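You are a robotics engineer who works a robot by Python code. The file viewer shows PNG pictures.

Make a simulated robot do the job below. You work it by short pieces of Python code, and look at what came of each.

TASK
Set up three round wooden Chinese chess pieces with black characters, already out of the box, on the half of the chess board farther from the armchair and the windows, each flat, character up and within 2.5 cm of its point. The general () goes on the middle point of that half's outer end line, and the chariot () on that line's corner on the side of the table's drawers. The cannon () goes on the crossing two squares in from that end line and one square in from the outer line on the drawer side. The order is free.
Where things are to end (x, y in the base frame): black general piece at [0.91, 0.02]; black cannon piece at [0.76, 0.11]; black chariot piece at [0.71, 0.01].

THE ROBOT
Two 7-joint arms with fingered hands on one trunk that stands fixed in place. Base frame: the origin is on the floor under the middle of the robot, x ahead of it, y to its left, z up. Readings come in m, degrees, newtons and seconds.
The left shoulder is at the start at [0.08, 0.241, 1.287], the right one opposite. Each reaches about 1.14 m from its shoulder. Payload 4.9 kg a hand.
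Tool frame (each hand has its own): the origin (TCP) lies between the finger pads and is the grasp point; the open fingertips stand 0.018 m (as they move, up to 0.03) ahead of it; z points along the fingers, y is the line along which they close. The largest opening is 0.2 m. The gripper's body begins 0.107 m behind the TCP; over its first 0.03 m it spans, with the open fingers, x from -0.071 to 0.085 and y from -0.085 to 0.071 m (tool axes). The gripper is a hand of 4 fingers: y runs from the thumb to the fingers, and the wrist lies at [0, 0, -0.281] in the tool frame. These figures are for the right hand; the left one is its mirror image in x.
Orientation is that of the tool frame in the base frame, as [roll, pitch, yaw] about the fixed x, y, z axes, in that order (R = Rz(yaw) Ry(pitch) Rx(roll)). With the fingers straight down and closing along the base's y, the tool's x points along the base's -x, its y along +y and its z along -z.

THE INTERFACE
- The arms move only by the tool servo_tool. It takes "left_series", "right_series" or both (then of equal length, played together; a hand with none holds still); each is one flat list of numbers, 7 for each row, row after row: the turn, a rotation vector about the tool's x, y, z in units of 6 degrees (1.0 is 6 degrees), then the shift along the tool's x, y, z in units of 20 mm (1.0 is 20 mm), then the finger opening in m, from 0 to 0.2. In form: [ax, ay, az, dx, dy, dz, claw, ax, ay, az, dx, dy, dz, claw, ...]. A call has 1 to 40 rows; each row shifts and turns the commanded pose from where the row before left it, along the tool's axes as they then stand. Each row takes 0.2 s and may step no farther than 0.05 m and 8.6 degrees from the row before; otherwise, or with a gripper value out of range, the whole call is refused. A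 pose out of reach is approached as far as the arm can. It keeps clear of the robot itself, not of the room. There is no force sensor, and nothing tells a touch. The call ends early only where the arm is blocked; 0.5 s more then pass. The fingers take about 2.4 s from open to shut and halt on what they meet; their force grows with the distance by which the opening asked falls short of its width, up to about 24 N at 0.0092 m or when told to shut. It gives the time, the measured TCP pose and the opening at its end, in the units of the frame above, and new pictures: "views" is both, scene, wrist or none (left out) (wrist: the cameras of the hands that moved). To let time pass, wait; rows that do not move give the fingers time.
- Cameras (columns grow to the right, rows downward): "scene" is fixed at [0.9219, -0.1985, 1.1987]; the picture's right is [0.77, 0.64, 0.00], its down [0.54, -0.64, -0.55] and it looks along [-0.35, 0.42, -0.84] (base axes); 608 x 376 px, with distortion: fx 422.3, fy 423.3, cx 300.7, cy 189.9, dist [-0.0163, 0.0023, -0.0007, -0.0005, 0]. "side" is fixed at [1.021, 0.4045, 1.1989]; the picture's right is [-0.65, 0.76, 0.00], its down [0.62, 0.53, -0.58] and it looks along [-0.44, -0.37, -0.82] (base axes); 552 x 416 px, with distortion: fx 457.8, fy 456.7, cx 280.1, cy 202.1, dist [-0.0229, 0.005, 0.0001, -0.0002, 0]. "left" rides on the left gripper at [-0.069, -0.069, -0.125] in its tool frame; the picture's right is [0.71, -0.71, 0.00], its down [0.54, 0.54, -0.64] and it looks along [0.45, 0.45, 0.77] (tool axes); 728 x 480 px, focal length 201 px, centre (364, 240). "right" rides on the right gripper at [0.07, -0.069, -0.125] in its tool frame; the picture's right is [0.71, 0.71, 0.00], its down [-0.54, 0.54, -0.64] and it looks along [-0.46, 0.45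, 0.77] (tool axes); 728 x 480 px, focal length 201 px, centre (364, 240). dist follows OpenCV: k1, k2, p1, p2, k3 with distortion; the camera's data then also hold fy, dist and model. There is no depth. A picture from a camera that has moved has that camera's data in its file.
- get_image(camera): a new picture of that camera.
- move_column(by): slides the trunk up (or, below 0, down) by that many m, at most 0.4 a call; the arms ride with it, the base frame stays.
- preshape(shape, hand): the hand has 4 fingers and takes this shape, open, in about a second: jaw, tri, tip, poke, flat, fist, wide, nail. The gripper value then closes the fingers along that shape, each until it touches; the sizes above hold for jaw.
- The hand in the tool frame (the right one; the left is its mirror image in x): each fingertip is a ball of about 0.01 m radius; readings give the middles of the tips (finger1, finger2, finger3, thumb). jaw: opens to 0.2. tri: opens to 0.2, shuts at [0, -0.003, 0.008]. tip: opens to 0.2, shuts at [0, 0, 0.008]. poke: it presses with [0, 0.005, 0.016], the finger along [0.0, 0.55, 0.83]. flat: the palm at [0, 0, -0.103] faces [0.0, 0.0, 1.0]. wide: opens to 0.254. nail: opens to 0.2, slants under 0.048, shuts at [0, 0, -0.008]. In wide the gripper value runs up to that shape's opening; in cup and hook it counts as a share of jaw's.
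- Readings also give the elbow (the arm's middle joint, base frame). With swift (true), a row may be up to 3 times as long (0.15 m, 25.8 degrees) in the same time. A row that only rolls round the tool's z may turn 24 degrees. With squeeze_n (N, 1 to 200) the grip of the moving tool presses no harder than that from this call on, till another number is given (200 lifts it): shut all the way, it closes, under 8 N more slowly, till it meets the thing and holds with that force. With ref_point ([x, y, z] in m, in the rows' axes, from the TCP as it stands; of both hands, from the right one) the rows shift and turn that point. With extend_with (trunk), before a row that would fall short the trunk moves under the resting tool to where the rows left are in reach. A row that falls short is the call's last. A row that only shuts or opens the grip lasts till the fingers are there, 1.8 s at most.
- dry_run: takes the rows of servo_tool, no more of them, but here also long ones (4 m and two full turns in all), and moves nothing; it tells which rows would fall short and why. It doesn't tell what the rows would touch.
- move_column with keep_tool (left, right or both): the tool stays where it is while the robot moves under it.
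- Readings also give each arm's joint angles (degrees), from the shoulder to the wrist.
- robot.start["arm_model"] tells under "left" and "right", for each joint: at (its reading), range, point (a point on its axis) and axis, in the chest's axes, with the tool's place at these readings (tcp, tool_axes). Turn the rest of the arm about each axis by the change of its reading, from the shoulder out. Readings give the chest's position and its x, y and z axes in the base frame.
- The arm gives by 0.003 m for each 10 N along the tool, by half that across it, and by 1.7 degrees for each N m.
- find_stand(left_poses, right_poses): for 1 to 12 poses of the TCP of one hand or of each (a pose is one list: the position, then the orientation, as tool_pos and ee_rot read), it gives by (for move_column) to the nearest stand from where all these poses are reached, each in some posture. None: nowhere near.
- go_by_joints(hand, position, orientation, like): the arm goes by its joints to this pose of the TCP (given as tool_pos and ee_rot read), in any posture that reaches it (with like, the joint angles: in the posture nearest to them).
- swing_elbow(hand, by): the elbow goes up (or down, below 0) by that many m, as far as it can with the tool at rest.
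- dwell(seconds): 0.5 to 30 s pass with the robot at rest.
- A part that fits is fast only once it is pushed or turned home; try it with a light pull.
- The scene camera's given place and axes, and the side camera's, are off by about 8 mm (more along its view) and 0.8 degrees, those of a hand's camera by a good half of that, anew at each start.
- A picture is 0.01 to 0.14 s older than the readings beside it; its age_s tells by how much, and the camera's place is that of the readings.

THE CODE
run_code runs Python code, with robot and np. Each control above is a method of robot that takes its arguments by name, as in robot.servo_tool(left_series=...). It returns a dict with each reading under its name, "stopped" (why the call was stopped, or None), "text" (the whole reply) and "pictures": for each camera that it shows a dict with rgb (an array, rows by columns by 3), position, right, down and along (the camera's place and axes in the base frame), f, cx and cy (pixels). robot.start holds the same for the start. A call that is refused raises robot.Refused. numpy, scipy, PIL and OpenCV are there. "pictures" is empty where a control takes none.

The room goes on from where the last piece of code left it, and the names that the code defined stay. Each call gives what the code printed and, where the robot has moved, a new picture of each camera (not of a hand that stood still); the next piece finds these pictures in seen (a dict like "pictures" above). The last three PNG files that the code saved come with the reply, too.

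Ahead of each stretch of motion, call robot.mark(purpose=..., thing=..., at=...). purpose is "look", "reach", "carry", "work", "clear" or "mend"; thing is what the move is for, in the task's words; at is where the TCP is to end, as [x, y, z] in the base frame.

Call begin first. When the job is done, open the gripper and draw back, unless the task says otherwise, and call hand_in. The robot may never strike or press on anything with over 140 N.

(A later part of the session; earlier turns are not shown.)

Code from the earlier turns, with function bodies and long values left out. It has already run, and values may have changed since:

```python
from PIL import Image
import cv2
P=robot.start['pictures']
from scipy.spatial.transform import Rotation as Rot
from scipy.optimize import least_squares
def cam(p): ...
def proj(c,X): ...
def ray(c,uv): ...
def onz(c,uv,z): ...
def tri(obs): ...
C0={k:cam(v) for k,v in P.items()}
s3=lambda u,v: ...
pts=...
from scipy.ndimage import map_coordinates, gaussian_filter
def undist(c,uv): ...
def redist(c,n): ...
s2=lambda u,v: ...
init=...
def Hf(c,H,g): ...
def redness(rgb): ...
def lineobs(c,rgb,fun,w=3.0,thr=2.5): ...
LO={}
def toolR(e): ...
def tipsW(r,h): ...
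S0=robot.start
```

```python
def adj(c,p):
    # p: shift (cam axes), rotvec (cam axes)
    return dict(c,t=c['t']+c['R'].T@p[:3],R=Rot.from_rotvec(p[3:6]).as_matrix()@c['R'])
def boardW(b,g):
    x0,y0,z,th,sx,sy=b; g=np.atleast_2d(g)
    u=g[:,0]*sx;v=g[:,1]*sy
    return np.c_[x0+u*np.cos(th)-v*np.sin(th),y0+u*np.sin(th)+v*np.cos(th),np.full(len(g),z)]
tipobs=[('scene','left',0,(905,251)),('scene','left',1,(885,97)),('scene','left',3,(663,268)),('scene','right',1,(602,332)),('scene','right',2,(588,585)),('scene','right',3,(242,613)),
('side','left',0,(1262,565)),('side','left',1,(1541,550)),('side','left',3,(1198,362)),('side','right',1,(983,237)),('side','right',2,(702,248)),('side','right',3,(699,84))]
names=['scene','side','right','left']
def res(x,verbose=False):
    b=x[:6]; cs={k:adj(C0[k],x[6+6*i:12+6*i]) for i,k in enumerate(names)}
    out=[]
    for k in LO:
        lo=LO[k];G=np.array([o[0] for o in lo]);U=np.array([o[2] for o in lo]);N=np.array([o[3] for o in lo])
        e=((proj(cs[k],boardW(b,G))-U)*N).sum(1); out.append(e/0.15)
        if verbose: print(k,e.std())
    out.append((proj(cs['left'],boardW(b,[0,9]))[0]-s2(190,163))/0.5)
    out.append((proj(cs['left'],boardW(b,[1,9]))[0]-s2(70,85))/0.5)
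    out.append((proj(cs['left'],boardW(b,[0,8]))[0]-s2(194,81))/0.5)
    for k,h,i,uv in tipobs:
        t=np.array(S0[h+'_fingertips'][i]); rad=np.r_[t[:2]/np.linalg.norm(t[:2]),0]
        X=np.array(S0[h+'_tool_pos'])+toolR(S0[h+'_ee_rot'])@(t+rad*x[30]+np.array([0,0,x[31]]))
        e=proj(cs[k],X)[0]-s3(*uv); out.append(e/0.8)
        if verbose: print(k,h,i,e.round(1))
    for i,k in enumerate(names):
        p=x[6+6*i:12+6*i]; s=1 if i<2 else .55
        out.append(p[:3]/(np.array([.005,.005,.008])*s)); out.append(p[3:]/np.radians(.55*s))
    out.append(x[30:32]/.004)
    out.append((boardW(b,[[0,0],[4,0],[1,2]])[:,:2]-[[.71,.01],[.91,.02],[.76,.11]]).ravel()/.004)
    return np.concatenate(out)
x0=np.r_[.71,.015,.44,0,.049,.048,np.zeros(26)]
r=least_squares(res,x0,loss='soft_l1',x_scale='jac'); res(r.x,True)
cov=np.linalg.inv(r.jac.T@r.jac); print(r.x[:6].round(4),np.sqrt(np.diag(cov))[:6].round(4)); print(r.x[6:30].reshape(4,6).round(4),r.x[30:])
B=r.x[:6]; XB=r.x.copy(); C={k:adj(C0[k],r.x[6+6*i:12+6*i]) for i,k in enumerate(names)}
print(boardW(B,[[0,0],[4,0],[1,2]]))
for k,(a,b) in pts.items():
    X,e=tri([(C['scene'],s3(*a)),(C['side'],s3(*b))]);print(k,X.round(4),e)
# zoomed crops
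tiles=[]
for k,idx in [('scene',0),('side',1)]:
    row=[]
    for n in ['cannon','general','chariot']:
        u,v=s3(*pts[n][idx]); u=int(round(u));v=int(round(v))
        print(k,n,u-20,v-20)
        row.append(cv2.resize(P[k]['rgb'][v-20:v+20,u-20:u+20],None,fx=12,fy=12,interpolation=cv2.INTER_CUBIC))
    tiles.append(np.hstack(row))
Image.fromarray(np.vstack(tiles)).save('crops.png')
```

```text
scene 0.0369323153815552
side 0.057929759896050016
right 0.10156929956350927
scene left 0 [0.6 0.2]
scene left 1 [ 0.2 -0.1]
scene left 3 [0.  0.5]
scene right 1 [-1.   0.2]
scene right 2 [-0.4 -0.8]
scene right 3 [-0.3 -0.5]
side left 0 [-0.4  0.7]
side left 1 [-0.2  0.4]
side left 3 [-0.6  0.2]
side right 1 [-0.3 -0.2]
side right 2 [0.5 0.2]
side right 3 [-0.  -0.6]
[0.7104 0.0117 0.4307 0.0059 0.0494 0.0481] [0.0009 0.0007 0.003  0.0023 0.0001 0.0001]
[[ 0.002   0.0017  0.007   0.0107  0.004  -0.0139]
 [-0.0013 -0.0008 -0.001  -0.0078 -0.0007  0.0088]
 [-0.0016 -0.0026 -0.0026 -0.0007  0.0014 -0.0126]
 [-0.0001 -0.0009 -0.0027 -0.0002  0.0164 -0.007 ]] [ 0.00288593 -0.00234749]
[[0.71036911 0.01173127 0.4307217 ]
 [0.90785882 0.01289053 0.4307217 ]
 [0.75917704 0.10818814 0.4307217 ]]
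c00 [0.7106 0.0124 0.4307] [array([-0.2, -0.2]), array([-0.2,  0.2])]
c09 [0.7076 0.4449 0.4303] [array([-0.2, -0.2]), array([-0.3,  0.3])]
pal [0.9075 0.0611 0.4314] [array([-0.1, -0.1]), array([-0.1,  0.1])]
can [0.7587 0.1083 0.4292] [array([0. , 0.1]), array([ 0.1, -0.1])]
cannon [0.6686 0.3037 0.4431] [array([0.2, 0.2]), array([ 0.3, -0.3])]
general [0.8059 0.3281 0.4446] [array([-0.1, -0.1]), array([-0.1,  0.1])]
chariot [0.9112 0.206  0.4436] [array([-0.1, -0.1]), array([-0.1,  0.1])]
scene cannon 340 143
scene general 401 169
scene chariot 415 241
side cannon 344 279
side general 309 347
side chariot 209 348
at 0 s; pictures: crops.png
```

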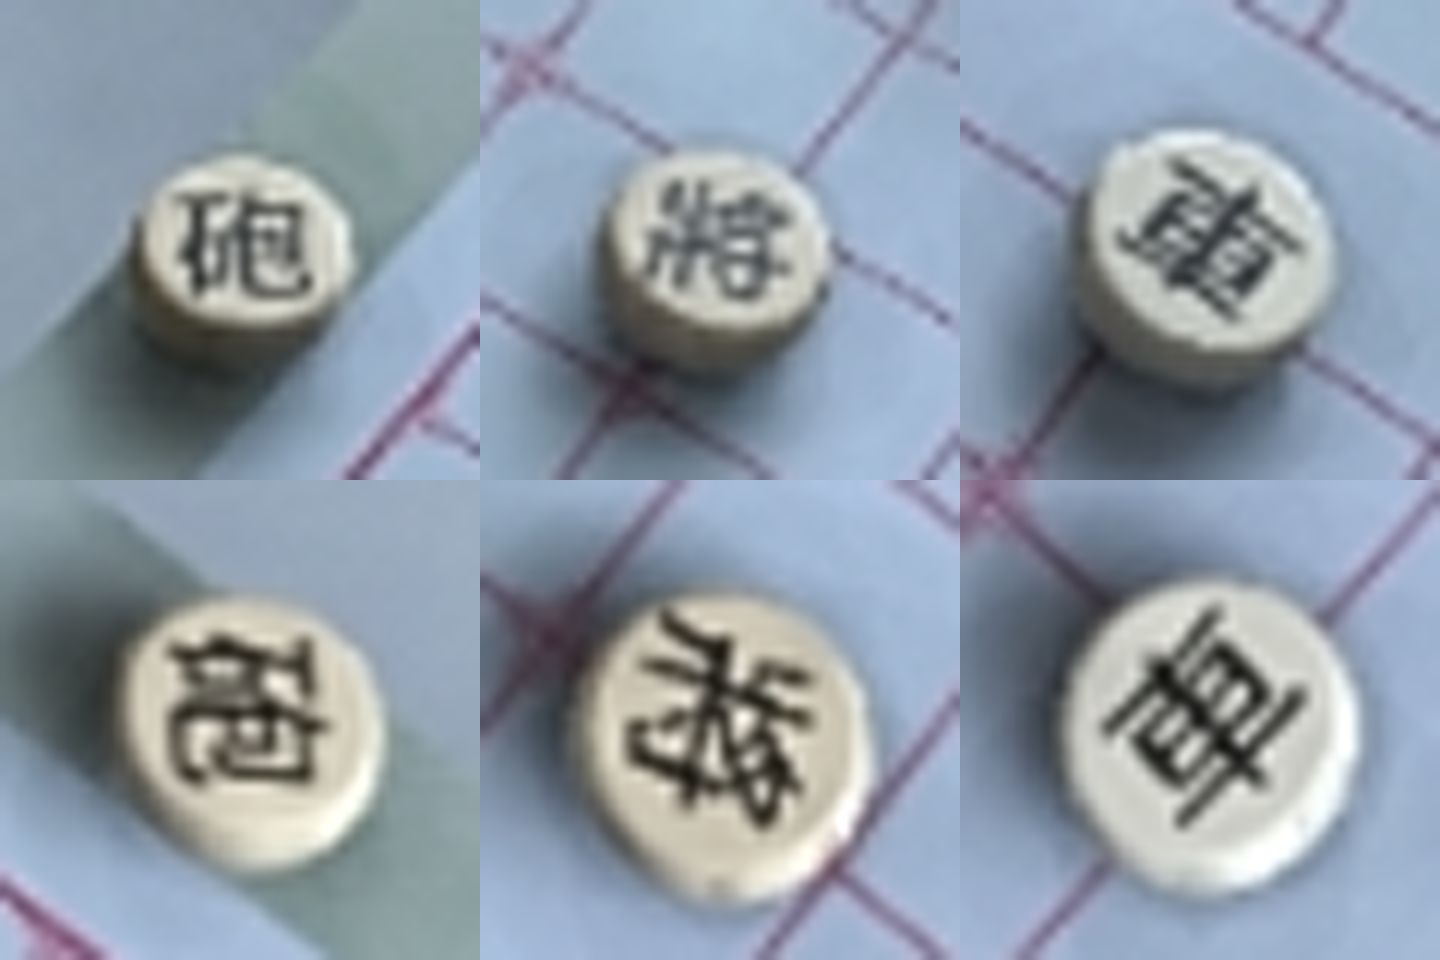

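```python
def circ(c3,r,n=72):
    a=np.linspace(0,2*np.pi,n,endpoint=False); return np.c_[c3[0]+r*np.cos(a),c3[1]+r*np.sin(a),np.full(n,c3[2])]
PC={'cannon':np.array([.6686,.3037]),'general':np.array([.8059,.3281]),'chariot':np.array([.9112,.206])}
def overlay(pics,cams,PC,zt,r=.02,h=.015,fn='crops.png',half=20,sc=12):
    tiles=[]
    for k in cams:
        row=[]
        for n,p in PC.items():
            u,v=np.round(proj(cams[k],np.r_[p,zt+h/2])[0]).astype(int)
            pad=np.pad(pics[k]['rgb'],((half,half),(half,half),(0,0)))
            u=int(np.clip(u,0,pics[k]['rgb'].shape[1]));v=int(np.clip(v,0,pics[k]['rgb'].shape[0]))
            im=cv2.resize(pad[v:v+2*half,u:u+2*half],None,fx=sc,fy=sc,interpolation=cv2.INTER_CUBIC)
            for z,col in [(zt,(0,255,0)),(zt+h,(255,0,0))]:
                q=(proj(cams[k],circ(np.r_[p,z],r,48))-[u-half,v-half]+.5)*sc-.5
                for w in q: cv2.circle(im,tuple(int(round(x)) for x in w),1,col,-1)
            row.append(im)
        tiles.append(np.hstack(row))
    Image.fromarray(np.vstack(tiles)).save(fn)
overlay(P,{k:C[k] for k in ['scene','side','right']},PC,B[2],r=.019,h=.014)
zt=B[2]
print('edge',onz(C['side'],s3(452,397),zt),onz(C['side'],s3(1600,1243),zt),onz(C['scene'],s3(1420,100),zt))
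print('red',onz(C['scene'],s3(1498,840),zt+.014))
print('box',[onz(C['scene'],s3(*p),zt).round(3) for p in [(1326,437),(1562,560)]],onz(C['scene'],s3(1562,535),zt+.035))
print('stool feet',[onz(C['side'],s3(*p),0).round(3) for p in [(245,463),(570,398),(395,325)]],[onz(C['side'],s3(333,215),z).round(3) for z in (.25,.3,.35)])
print('bottle',onz(C['side'],s3(222,690),zt))
print('base',[onz(C['side'],s3(*p),0).round(3) for p in [(1200,692),(950,600),(1400,600)]])
def Rtool(az,tilt):
    # fingers lean outward by tilt toward azimuth az; closing axis horizontal
    return Rot.from_euler('z',az,degrees=True).as_matrix()@Rot.from_euler('y',-tilt,degrees=True).as_matrix()@np.diag([-1.,1,-1])
def eul(R): return Rot.from_matrix(R).as_euler('xyz',degrees=True)
TG={'cannon':boardW(B,[1,2])[0,:2],'general':np.array([.908,.0145]),'chariot':boardW(B,[0,0])[0,:2]}
for tilt in (0,8,12,16,20,25):
    poses=[]
    for n in PC:
        for p in (PC[n],TG[n]):
            az=np.degrees(np.arctan2(p[1]-.24,p[0]-.08))
            poses.append([*p,zt+.019,*eul(Rtool(az,tilt))])
    try:
        r=robot.find_stand(left_poses=[list(map(float,p)) for p in poses]); print(tilt,r['text'])
    except Exception as e: print(tilt,e)
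```

```text
edge [ 0.64383907 -0.3122935   0.4307217 ] [0.65129207 0.61458807 0.4307217 ] [0.65089746 0.87790111 0.4307217 ]
red [1.02175471 0.24649539 0.4447217 ]
box [array([0.78 , 0.47 , 0.431]), array([0.967, 0.478, 0.431])] [0.95620251 0.46622721 0.4657217 ]
stool feet [array([ 0.66 , -0.813,  0.   ]), array([ 0.34 , -0.604,  0.   ]), array([ 0.397, -0.866,  0.   ])] [array([ 0.462, -0.789,  0.25 ]), array([ 0.492, -0.726,  0.3  ]), array([ 0.521, -0.663,  0.35 ])]
bottle [ 0.91856912 -0.21905868  0.4307217 ]
base [array([0.202, 0.199, 0.   ]), array([ 0.279, -0.07 ,  0.   ]), array([-0.042,  0.301,  0.   ])]
0 by: None
8 by: None
12 by: None
16 by: None
20 by: -0.3
25 by: -0.3
at 0 s; pictures: scene, side, crops.png
```

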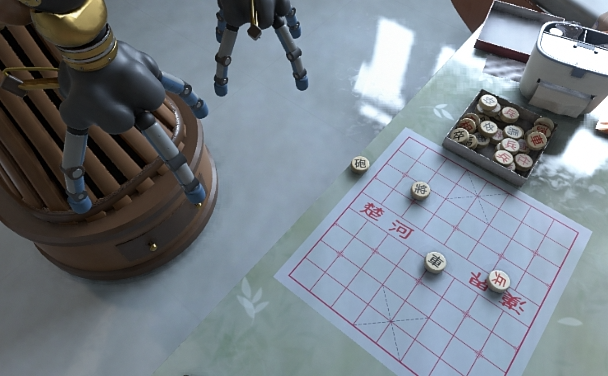

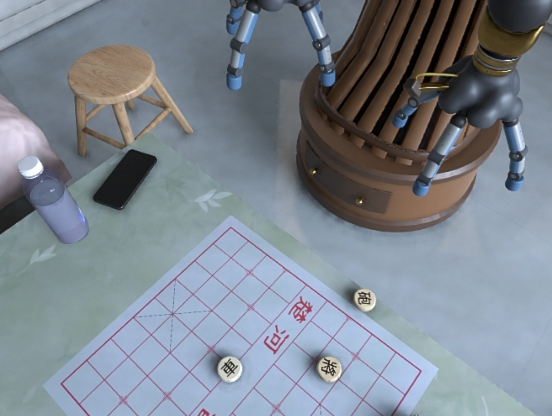

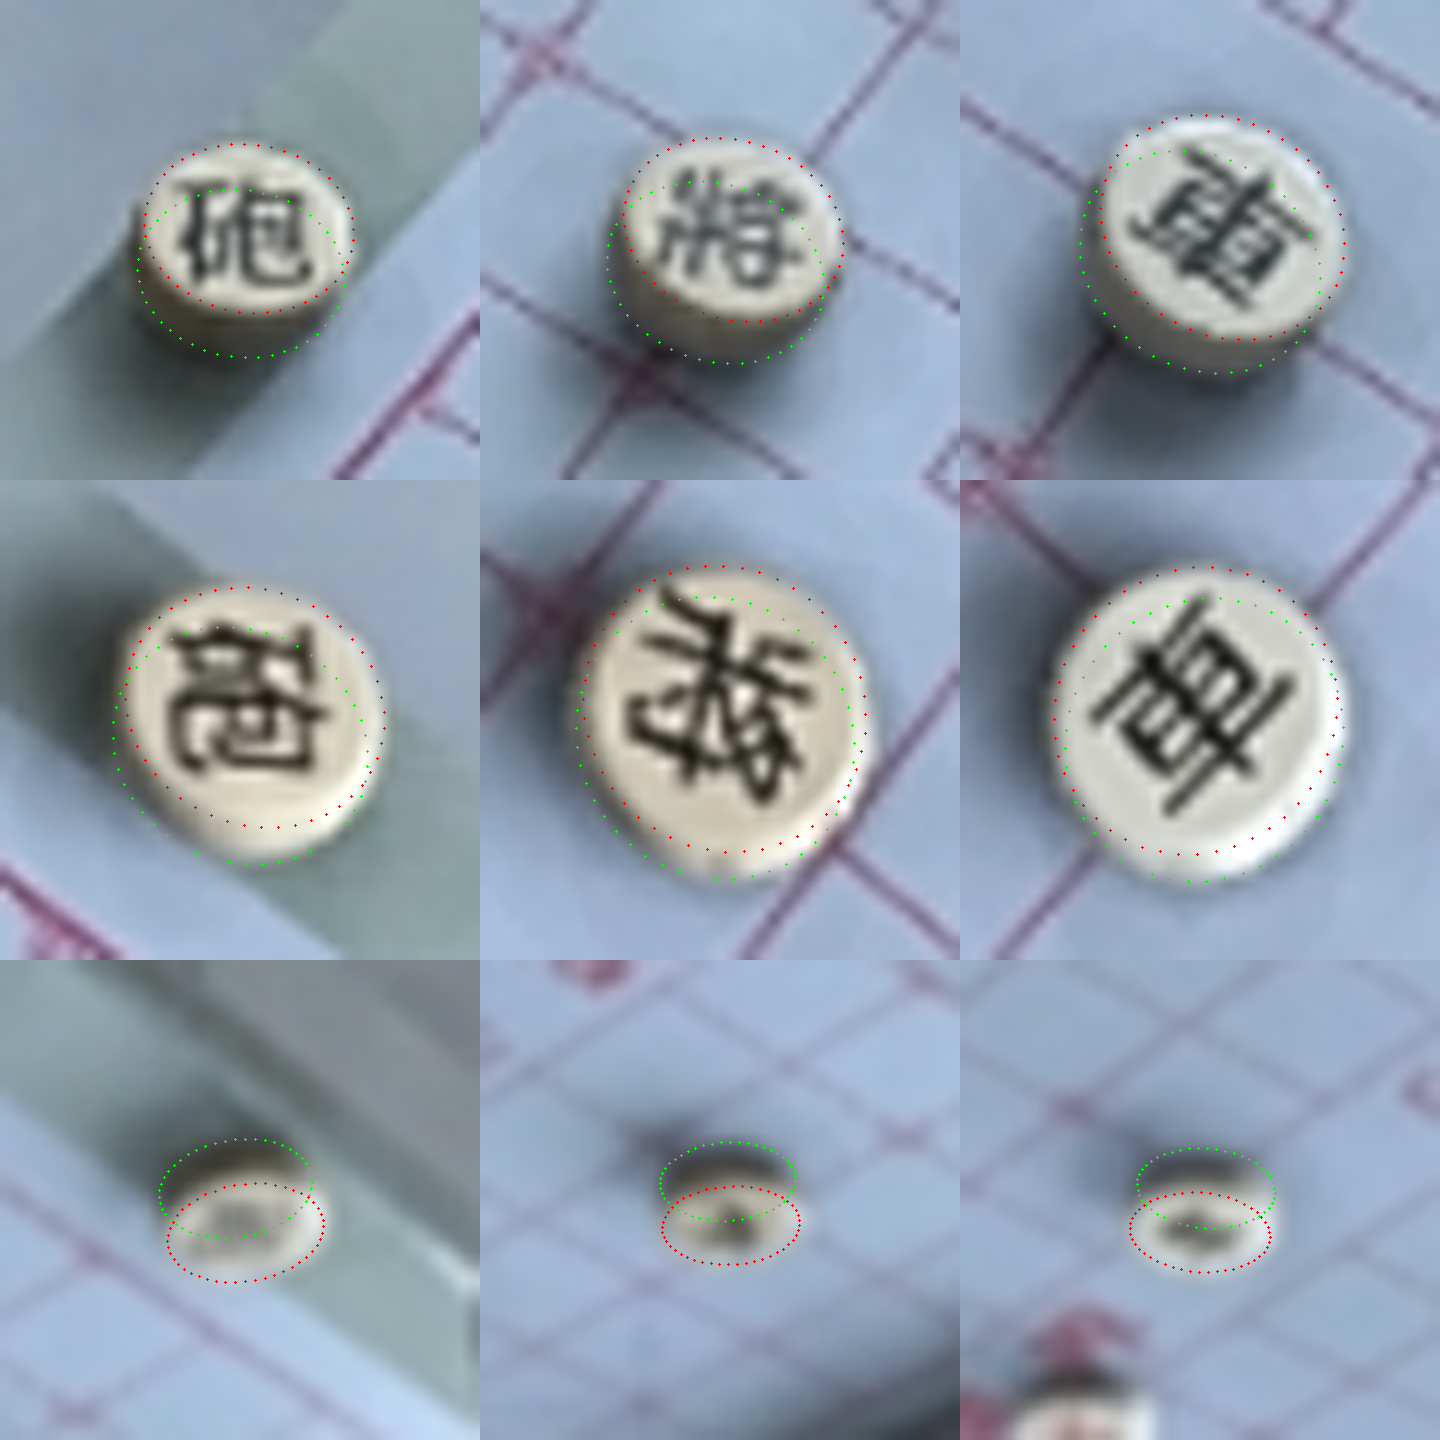

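```python
for n in PC:
    for lab,p in (('pick',PC[n]),('place',TG[n])):
        az=np.degrees(np.arctan2(p[1]-.24,p[0]-.08)); out=[]
        for tilt in (0,4,8,12,15,18,21,25):
            r=robot.find_stand(left_poses=[list(map(float,[*p,zt+.019,*eul(Rtool(az,tilt))]))]); out.append((tilt,r['by']))
        print(n,lab,round(az,1),out)
print(r.keys())
```

```text
cannon pick 6.2 [(0, -0.2), (4, -0.2), (8, -0.2), (12, -0.2), (15, -0.1), (18, -0.1), (21, -0.1), (25, -0.1)]
cannon place -11.0 [(0, -0.3), (4, -0.3), (8, -0.3), (12, -0.3), (15, -0.3), (18, -0.3), (21, -0.3), (25, -0.2)]
general pick 6.9 [(0, -0.3), (4, -0.3), (8, -0.3), (12, -0.3), (15, -0.3), (18, -0.3), (21, -0.3), (25, -0.3)]
general place -15.2 [(0, None), (4, None), (8, None), (12, None), (15, None), (18, -0.3), (21, -0.3), (25, -0.3)]
chariot pick -2.3 [(0, None), (4, None), (8, None), (12, -0.3), (15, -0.3), (18, -0.3), (21, -0.3), (25, -0.3)]
chariot place -19.9 [(0, -0.3), (4, -0.3), (8, -0.3), (12, -0.3), (15, -0.3), (18, -0.2), (21, -0.2), (25, -0.2)]
dict_keys(['stopped', 'text', 'by', 'pictures'])
at 0 s; pictures: scene, side
```

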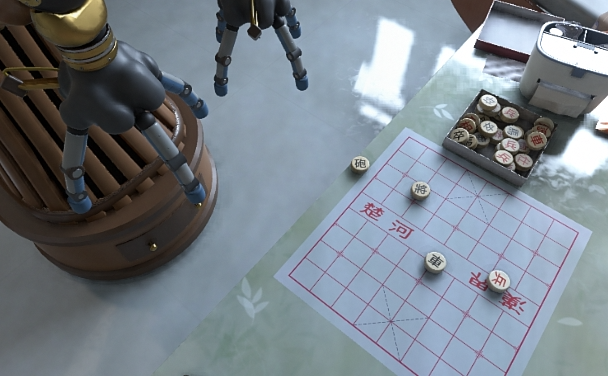

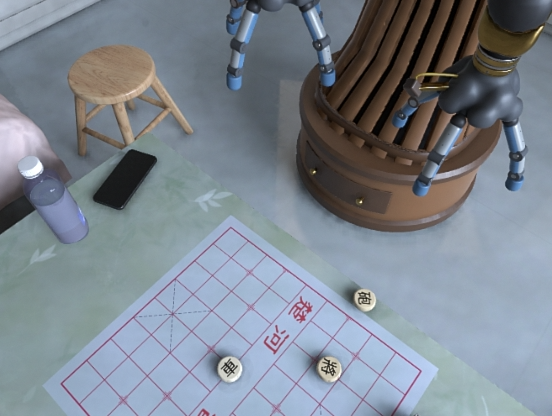

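```python
robot.mark(purpose="reach",thing="black cannon piece",at=[float(PC['cannon'][0]),float(PC['cannon'][1]),float(zt+.019)])
r=robot.preshape(shape='tip',hand='left'); print(r['text']); last=r
```

```text
clock: 0.9
left_tool_pos: [0.4088, 0.2833, 0.6083]
left_ee_rot: [-179.9, 0.0, 179.9]
left_grip_width: 0.1999
left_shape: tip
left_fingertips: [[-0.1435, -0.0003, -0.0103], [0.0, 0.11, 0.0081], [0.1424, 0.0002, -0.0104], [0.0003, -0.1097, 0.008]]
left_joint angles: [8.9, -16.0, -1.1, 117.8, -0.3, -101.8, 82.1]
left_elbow: [-0.0017, 0.2259, 0.8464]
right_tool_pos: [0.4937, -0.0517, 0.6993]
right_ee_rot: [-179.9, -0.1, -180.0]
right_grip_width: 0.1999
right_shape: jaw
right_fingertips: [[0.1092, 0.0002, 0.0081], [-0.0004, 0.1087, 0.0084], [-0.1086, 0.0, 0.0081], [0.0007, -0.1095, 0.0074]]
right_joint angles: [-21.6, 2.8, -3.3, 112.4, 0.1, -115.2, -65.1]
right_elbow: [0.1408, -0.2144, 0.8374]
trunk travel left (down, up): [-0.305, 0.535]
chest position: [0.0024, 0.0001, 1.2877]
chest axes: [[1.0, 0.0, -0.0021], [0.0, 1.0, -0.0005], [0.0021, 0.0005, 1.0]]
at 1 s; pictures: scene, side
```

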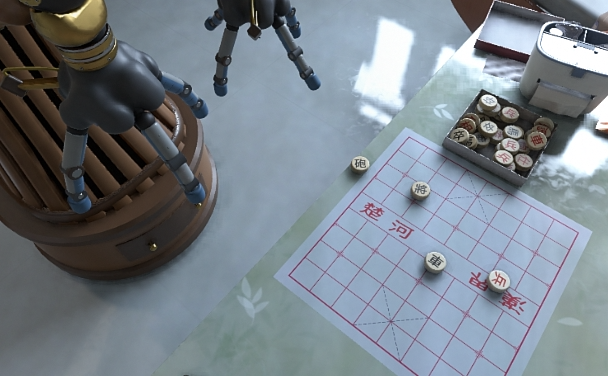

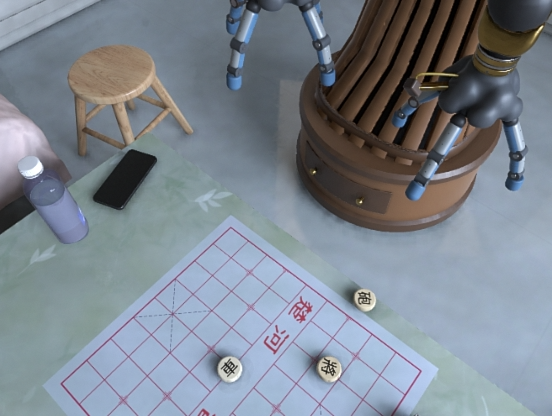

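```python
def pose(r,h): return np.array(r[h+'_tool_pos'],float),toolR(r[h+'_ee_rot'])
def rows_from(p,R,path):
    out=[]
    for (p2,R2,g) in path:
        a=Rot.from_matrix(R.T@R2).as_rotvec(degrees=True)/6; d=R.T@(np.array(p2)-p)/.02
        out+= [*map(float,a),*map(float,d),float(g)]; p,R=np.array(p2,float),R2
    return out
p,R=pose(last,'left')
# emulate the low trunk: same poses 0.305 higher
sh=np.array([.0795,.2403,1.288])
az=np.radians(-15.2); path=[]
for h in [.6,.7,.76,.78,.79,.8,.81,.82,.83,.84,.85,.86,.87]:
    q=np.array([sh[0]+h*np.cos(az),sh[1]+h*np.sin(az),zt+.019+.305]); Rr=Rtool(-15.2,6)
    path.append((q,Rr,.06)); print(h,np.linalg.norm(q-.2807*Rr[:,2]-sh).round(4))
r=robot.dry_run(left_series=rows_from(p,R,path)); print(r['text']); print({k:v for k,v in r.items() if k not in('text','pictures')})
```

```text
0.6 0.6247
0.7 0.7172
0.76 0.7736
0.78 0.7925
0.79 0.802
0.8 0.8115
0.81 0.821
0.82 0.8305
0.83 0.84
0.84 0.8496
0.85 0.8591
0.86 0.8687
0.87 0.8782
left hand would fall short: row 13 (row 13: the arm is stretched; short by 0.013 m and 0.0 degrees; the last pose is in reach with the trunk moved by -0.05 m; with extend_with the robot looks for a place from which the rows are in reach)
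left fingertips at the last pose, as now bent (base frame): [[1.054, -0.024, 0.78], [0.947, 0.119, 0.747], [0.779, 0.05, 0.75], [0.89, -0.093, 0.746]]
{'stopped': None, 'left hand would fall short': 'row 13 (row 13: the arm is stretched; short by 0.013 m and 0.0 degrees; the last pose is in reach with the trunk moved by -0.05 m; with extend_with the robot looks for a place from which the rows are in reach)', 'left fingertips at the last pose, as now bent (base frame)': [[1.054, -0.024, 0.78], [0.947, 0.119, 0.747], [0.779, 0.05, 0.75], [0.89, -0.093, 0.746]]}
at 1 s; pictures: scene, side
```

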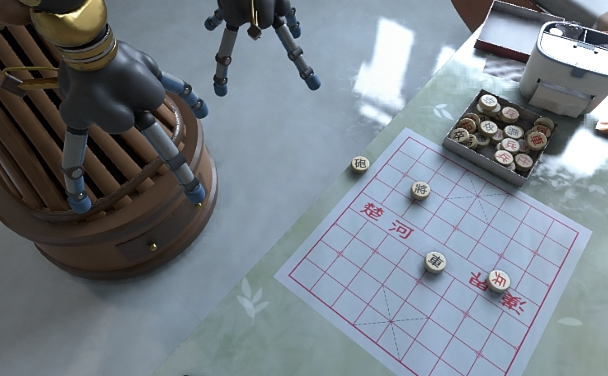

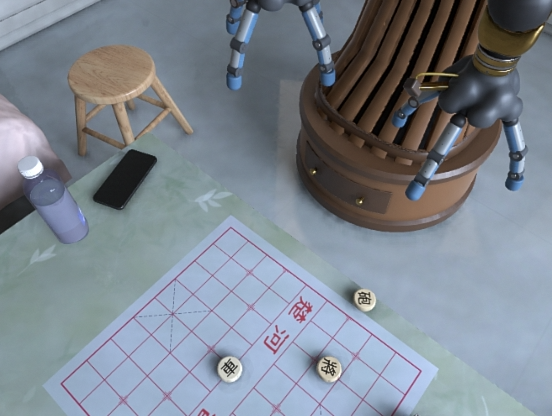

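```python
from scipy.spatial.transform import Slerp
def ease(n):
    t=np.arange(1,n+1)/n; return .5-.5*np.cos(np.pi*t)
def line(p,R,p2,R2,g0,g1,n):
    sl=Slerp([0,1],Rot.from_matrix([R,R2]))
    return [(p+(np.array(p2)-p)*s,sl(min(s,1)).as_matrix(),g0+(g1-g0)*min(1,(i+1)/max(1,n-2))) for i,s in enumerate(ease(n))]
pL,RL=pose(last,'left'); pR,RR=pose(last,'right')
Rc=Rtool(-3,4)
hov=np.r_[PC['cannon'],.535]-np.r_[.008*Rc[:2,2],0]
pathL=line(pL,RL,hov,Rc,.19,.06,11); pathR=line(pR,RR,[.43,-.27,.68],RR,.2,.2,11)
r=robot.dry_run(left_series=rows_from(pL,RL,pathL),right_series=rows_from(pR,RR,pathR)); print(r['text'])
# whole job, emulating the low trunk
up=np.array([0,0,.305]); path=[]
def W(xy,z,R): return (np.r_[xy,z]+up,R,.06)
Rg=Rtool(-13,6); Rh=Rtool(-8,5); gp=np.array([.9,.016]); z0=zt+.019
seq=[W(PC['cannon'],.535,Rc),W(PC['cannon'],z0,Rc),W(PC['cannon'],z0+.04,Rc),W(TG['cannon'],z0+.04,Rc),W(TG['cannon'],z0,Rc),W(TG['cannon'],z0+.05,Rc),
W(PC['general'],z0+.05,Rg),W(PC['general'],z0,Rg),W(PC['general'],z0+.05,Rg),W(gp,z0+.05,Rg),W(gp,z0,Rg),W(gp,z0+.05,Rg),
W(PC['chariot'],z0+.05,Rh),W(PC['chariot'],z0,Rh),W(PC['chariot'],z0+.05,Rh),W(TG['chariot'],z0+.05,Rh),W(TG['chariot'],z0,Rh)]
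r=robot.dry_run(left_series=rows_from(pL,RL,seq),right_series=rows_from(pR,RR,[(np.array([.43,-.27,.68]),RR,.2)]*len(seq))); print(r['text'])
```

```text
every row is in reach
left fingertips at the last pose, as now bent (base frame): [[0.808, 0.297, 0.556], [0.673, 0.414, 0.527], [0.523, 0.312, 0.536], [0.661, 0.195, 0.527]]
right fingertips at the last pose, as now bent (base frame): [[0.321, -0.269, 0.671], [0.43, -0.16, 0.671], [0.539, -0.269, 0.671], [0.43, -0.379, 0.671]]
every row is in reach
left fingertips at the last pose, as now bent (base frame): [[0.849, -0.007, 0.777], [0.725, 0.121, 0.746], [0.567, 0.032, 0.753], [0.695, -0.097, 0.746]]
right fingertips at the last pose, as now bent (base frame): [[0.321, -0.269, 0.671], [0.43, -0.16, 0.671], [0.539, -0.269, 0.671], [0.43, -0.379, 0.671]]
at 1 s; pictures: scene, side
```

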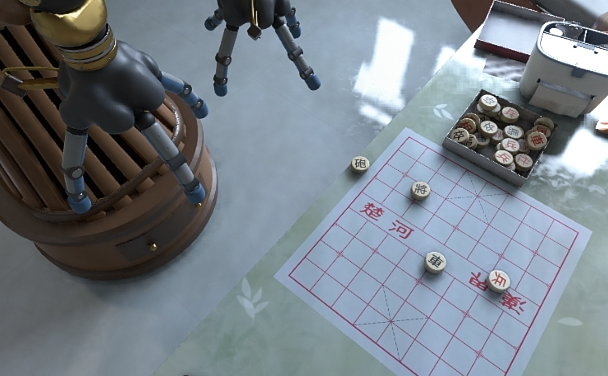

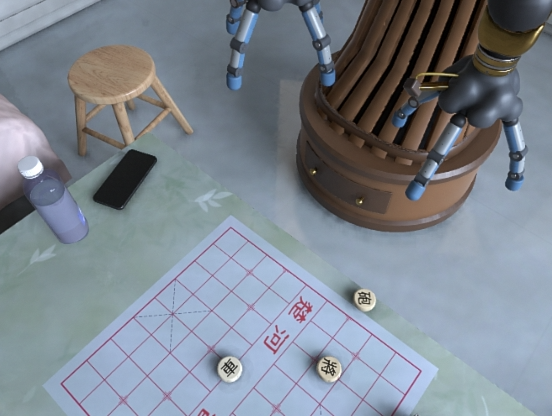

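```python
robot.mark(purpose="reach",thing="black cannon piece",at=[float(PC['cannon'][0]),float(PC['cannon'][1]),float(zt+.019)])
r=robot.servo_tool(left_series=rows_from(pL,RL,pathL),right_series=rows_from(pR,RR,pathR),views='both'); print(r['text']); last=r
LOG=[r]; print(hov,eul(Rc))
```

```text
clock: 4.2
left_tool_pos: [0.6674, 0.305, 0.5361]
left_ee_rot: [179.8, 4.0, 177.2]
left_grip_width: 0.0599
left_shape: tip
left_fingertips: [[-0.1451, 0.0, -0.0112], [0.0004, 0.039, 0.0083], [0.1445, 0.0004, -0.0116], [-0.0002, -0.0397, 0.0081]]
left_joint angles: [7.7, 15.1, -1.8, 74.1, 0.9, -85.0, 81.0]
left_elbow: [0.2329, 0.2629, 0.8639]
right_tool_pos: [0.4291, -0.2685, 0.6804]
right_ee_rot: [180.0, -0.1, -180.0]
right_grip_width: 0.1999
right_shape: jaw
right_fingertips: [[0.1092, 0.0002, 0.0081], [-0.0004, 0.1087, 0.0084], [-0.1086, 0.0, 0.0081], [0.0007, -0.1095, 0.0074]]
right_joint angles: [-9.2, -11.8, 11.7, 124.2, 2.5, -112.6, -91.2]
right_elbow: [0.0321, -0.2614, 0.841]
left joints allow a turn about the tool's z of: [260.0, -90.0]
right joints allow a turn about the tool's z of: [270.0, -140.0]
trunk travel left (down, up): [-0.305, 0.535]
chest position: [0.0037, 0.0008, 1.2869]
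chest axes: [[1.0, 0.0, -0.0029], [0.0, 1.0, -0.0001], [0.0029, 0.0001, 1.0]]
[0.66804271 0.30372921 0.535     ] [-180.    4.  177.]
at 4 s; pictures: scene, right, left, side
```

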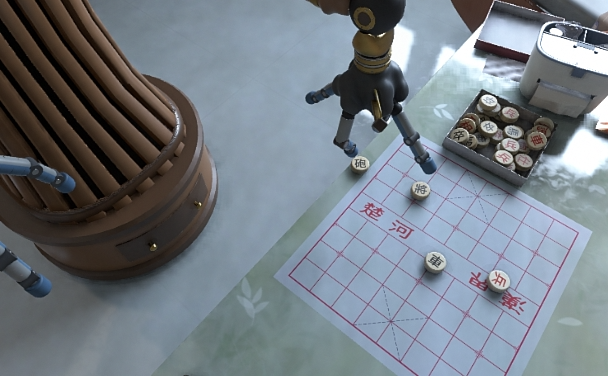

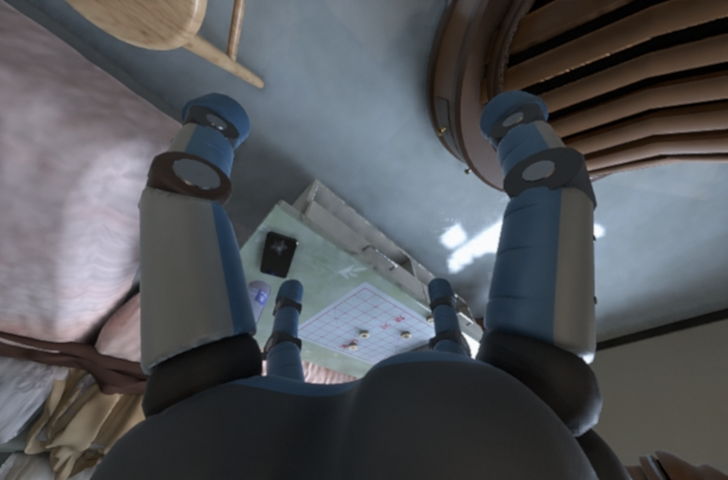

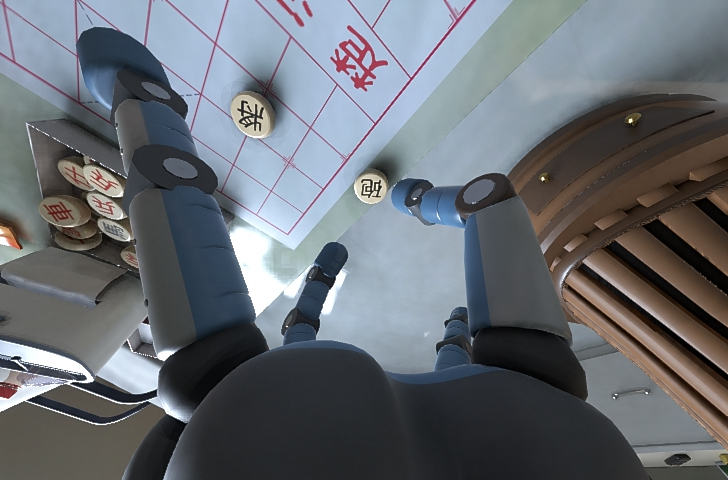

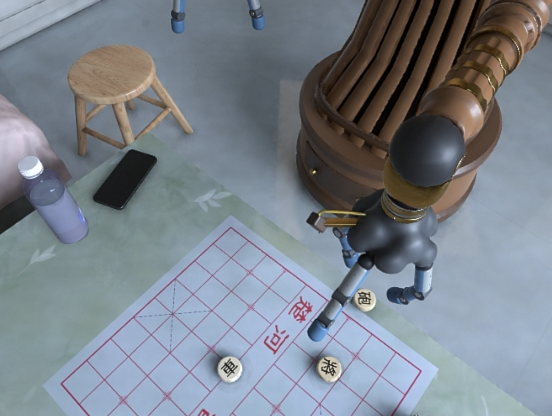

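```python
r=robot.move_column(by=-.305,keep_tool='left'); print(r['text']); last=r
```

```text
clock: 7.7
left_tool_pos: [0.6669, 0.3042, 0.5377]
left_ee_rot: [179.8, 4.1, 177.2]
left_grip_width: 0.0599
left_shape: tip
left_fingertips: [[-0.1451, 0.0, -0.0112], [0.0004, 0.039, 0.0083], [0.1445, 0.0004, -0.0116], [-0.0002, -0.0397, 0.0081]]
left_joint angles: [7.9, 18.5, -1.8, 98.3, 1.1, -112.5, 81.4]
left_elbow: [0.2579, 0.266, 0.6712]
left hand out of reach, approached as far as the arm can: row 1
right_tool_pos: [0.4302, -0.2666, 0.4756]
right_ee_rot: [180.0, -0.1, -180.0]
right_grip_width: 0.1999
right_shape: jaw
right_fingertips: [[0.1092, 0.0002, 0.0081], [-0.0004, 0.1087, 0.0084], [-0.1086, 0.0, 0.0081], [0.0007, -0.1095, 0.0074]]
right_joint angles: [-9.6, -11.7, 11.9, 124.1, 2.6, -112.6, -91.1]
right_elbow: [0.029, -0.2594, 0.6339]
trunk travel left (down, up): [-0.099, 0.741]
chest position: [0.0035, -0.0011, 1.0826]
chest axes: [[1.0, 0.0, -0.003], [0.0, 1.0, -0.0001], [0.003, 0.0001, 1.0]]
at 8 s; pictures: scene, right, side
```

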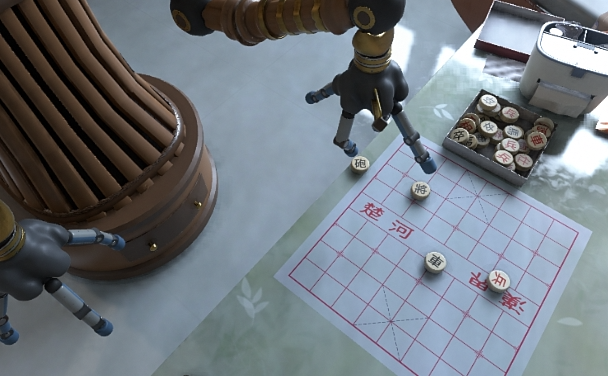

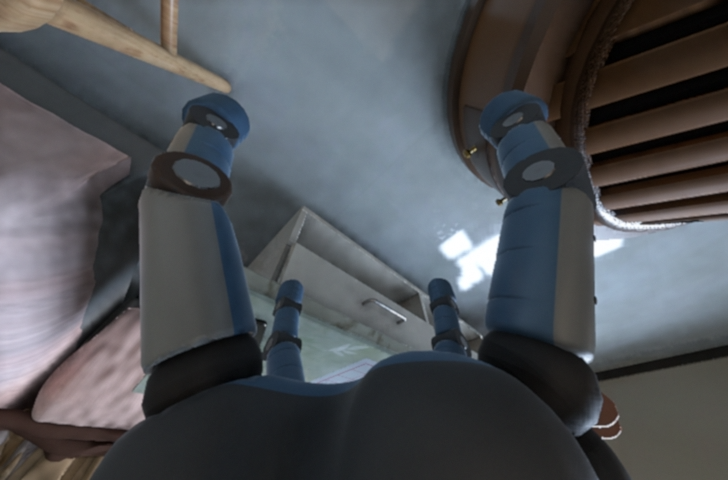

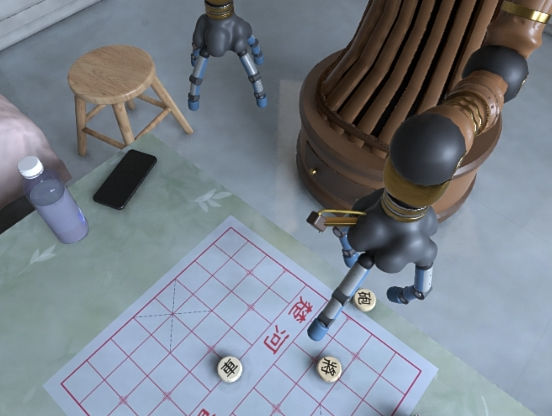

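```python
r=robot.get_image(camera='left'); print(r.keys())
picL2=r['pictures']['left']
views=[('right',LOG[0]['pictures']['right']),('left',LOG[0]['pictures']['left']),('left',picL2)]
def camk(k,pic,x=None):
    x=XB if x is None else x; i=names.index(k); return adj(cam(pic),x[6+6*i:12+6*i])
def getlo(k,pic,b,x):
    c=camk(k,pic,x)
    def fun(g):
        X=boardW(b,g); z=((X-c['t'])@c['R'].T)[:,2]; uv=proj(c,X); uv[z<.03]=np.nan; return uv
    # refine by a free pose between rounds
    for it in range(3):
        lo=lineobs(c,pic['rgb'],fun,w=(6 if it==0 else 4) if k=='left' else 2.5,thr=4 if k=='left' else 1.0)
        G=np.array([o[0] for o in lo]);U=np.array([o[2] for o in lo]);N=np.array([o[3] for o in lo])
        f=lambda p:np.r_[((proj(adj(c,p),boardW(b,G))-U)*N).sum(1),p[:3]/.05,p[3:]/.1]
        rr=least_squares(f,np.zeros(6),loss='cauchy',f_scale=.3,x_scale='jac'); c=adj(c,rr.x)
    keep=abs(rr.fun[:-6])<.5
    return [o for o,kk in zip(lo,keep) if kk],c
VL=[]
for k,pic in views:
    lo,c=getlo(k,pic,B,XB); VL.append((k,pic,lo)); print(k,len(lo),(c['t']-camk(k,pic)['t']).round(4))
im=cv2.resize(picL2['rgb'],None,fx=2,fy=2,interpolation=cv2.INTER_CUBIC)
for o in VL[-1][2]: cv2.circle(im,tuple(int(round(x)) for x in o[2]*2+.5),2,(0,255,0),-1)
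for u in proj(camk('left',picL2),tipsW(last,'left')): cv2.circle(im,tuple(int(x) for x in u*2+.5),3,(255,0,0),-1)
Image.fromarray(im).save('left2.png')
for k in ['scene','side']:
    im=cv2.resize(seen[k]['rgb'],None,fx=3,fy=3,interpolation=cv2.INTER_CUBIC)
    for h in ['left','right']:
        uv=proj(C[k],tipsW(last,h)); print(k,h,(uv*3+1).round(0).tolist())
        for u in uv: cv2.circle(im,tuple(int(x) for x in u*3+1),2,(255,0,0),-1)
    Image.fromarray(im).save(f'{k}3.png')
S1=last
```

```text
dict_keys(['stopped', 'text', 'taken', 'pictures'])
right 78 [ 0.0023  0.0018 -0.0025]
left 34 [ 0.0003  0.0002 -0.0007]
left 35 [ 0.0002 -0.0008  0.    ]
scene left [[1286.0, 503.0], [1129.0, 379.0], [933.0, 297.0], [1058.0, 447.0]]
scene right [[106.0, 755.0], [353.0, 735.0], [316.0, 980.0], [39.0, 1006.0]]
side left [[952.0, 999.0], [1182.0, 876.0], [1275.0, 659.0], [1063.0, 786.0]]
side right [[774.0, 184.0], [783.0, 308.0], [585.0, 318.0], [591.0, 191.0]]
at 8 s; pictures: left2.png, scene3.png, side3.png
```

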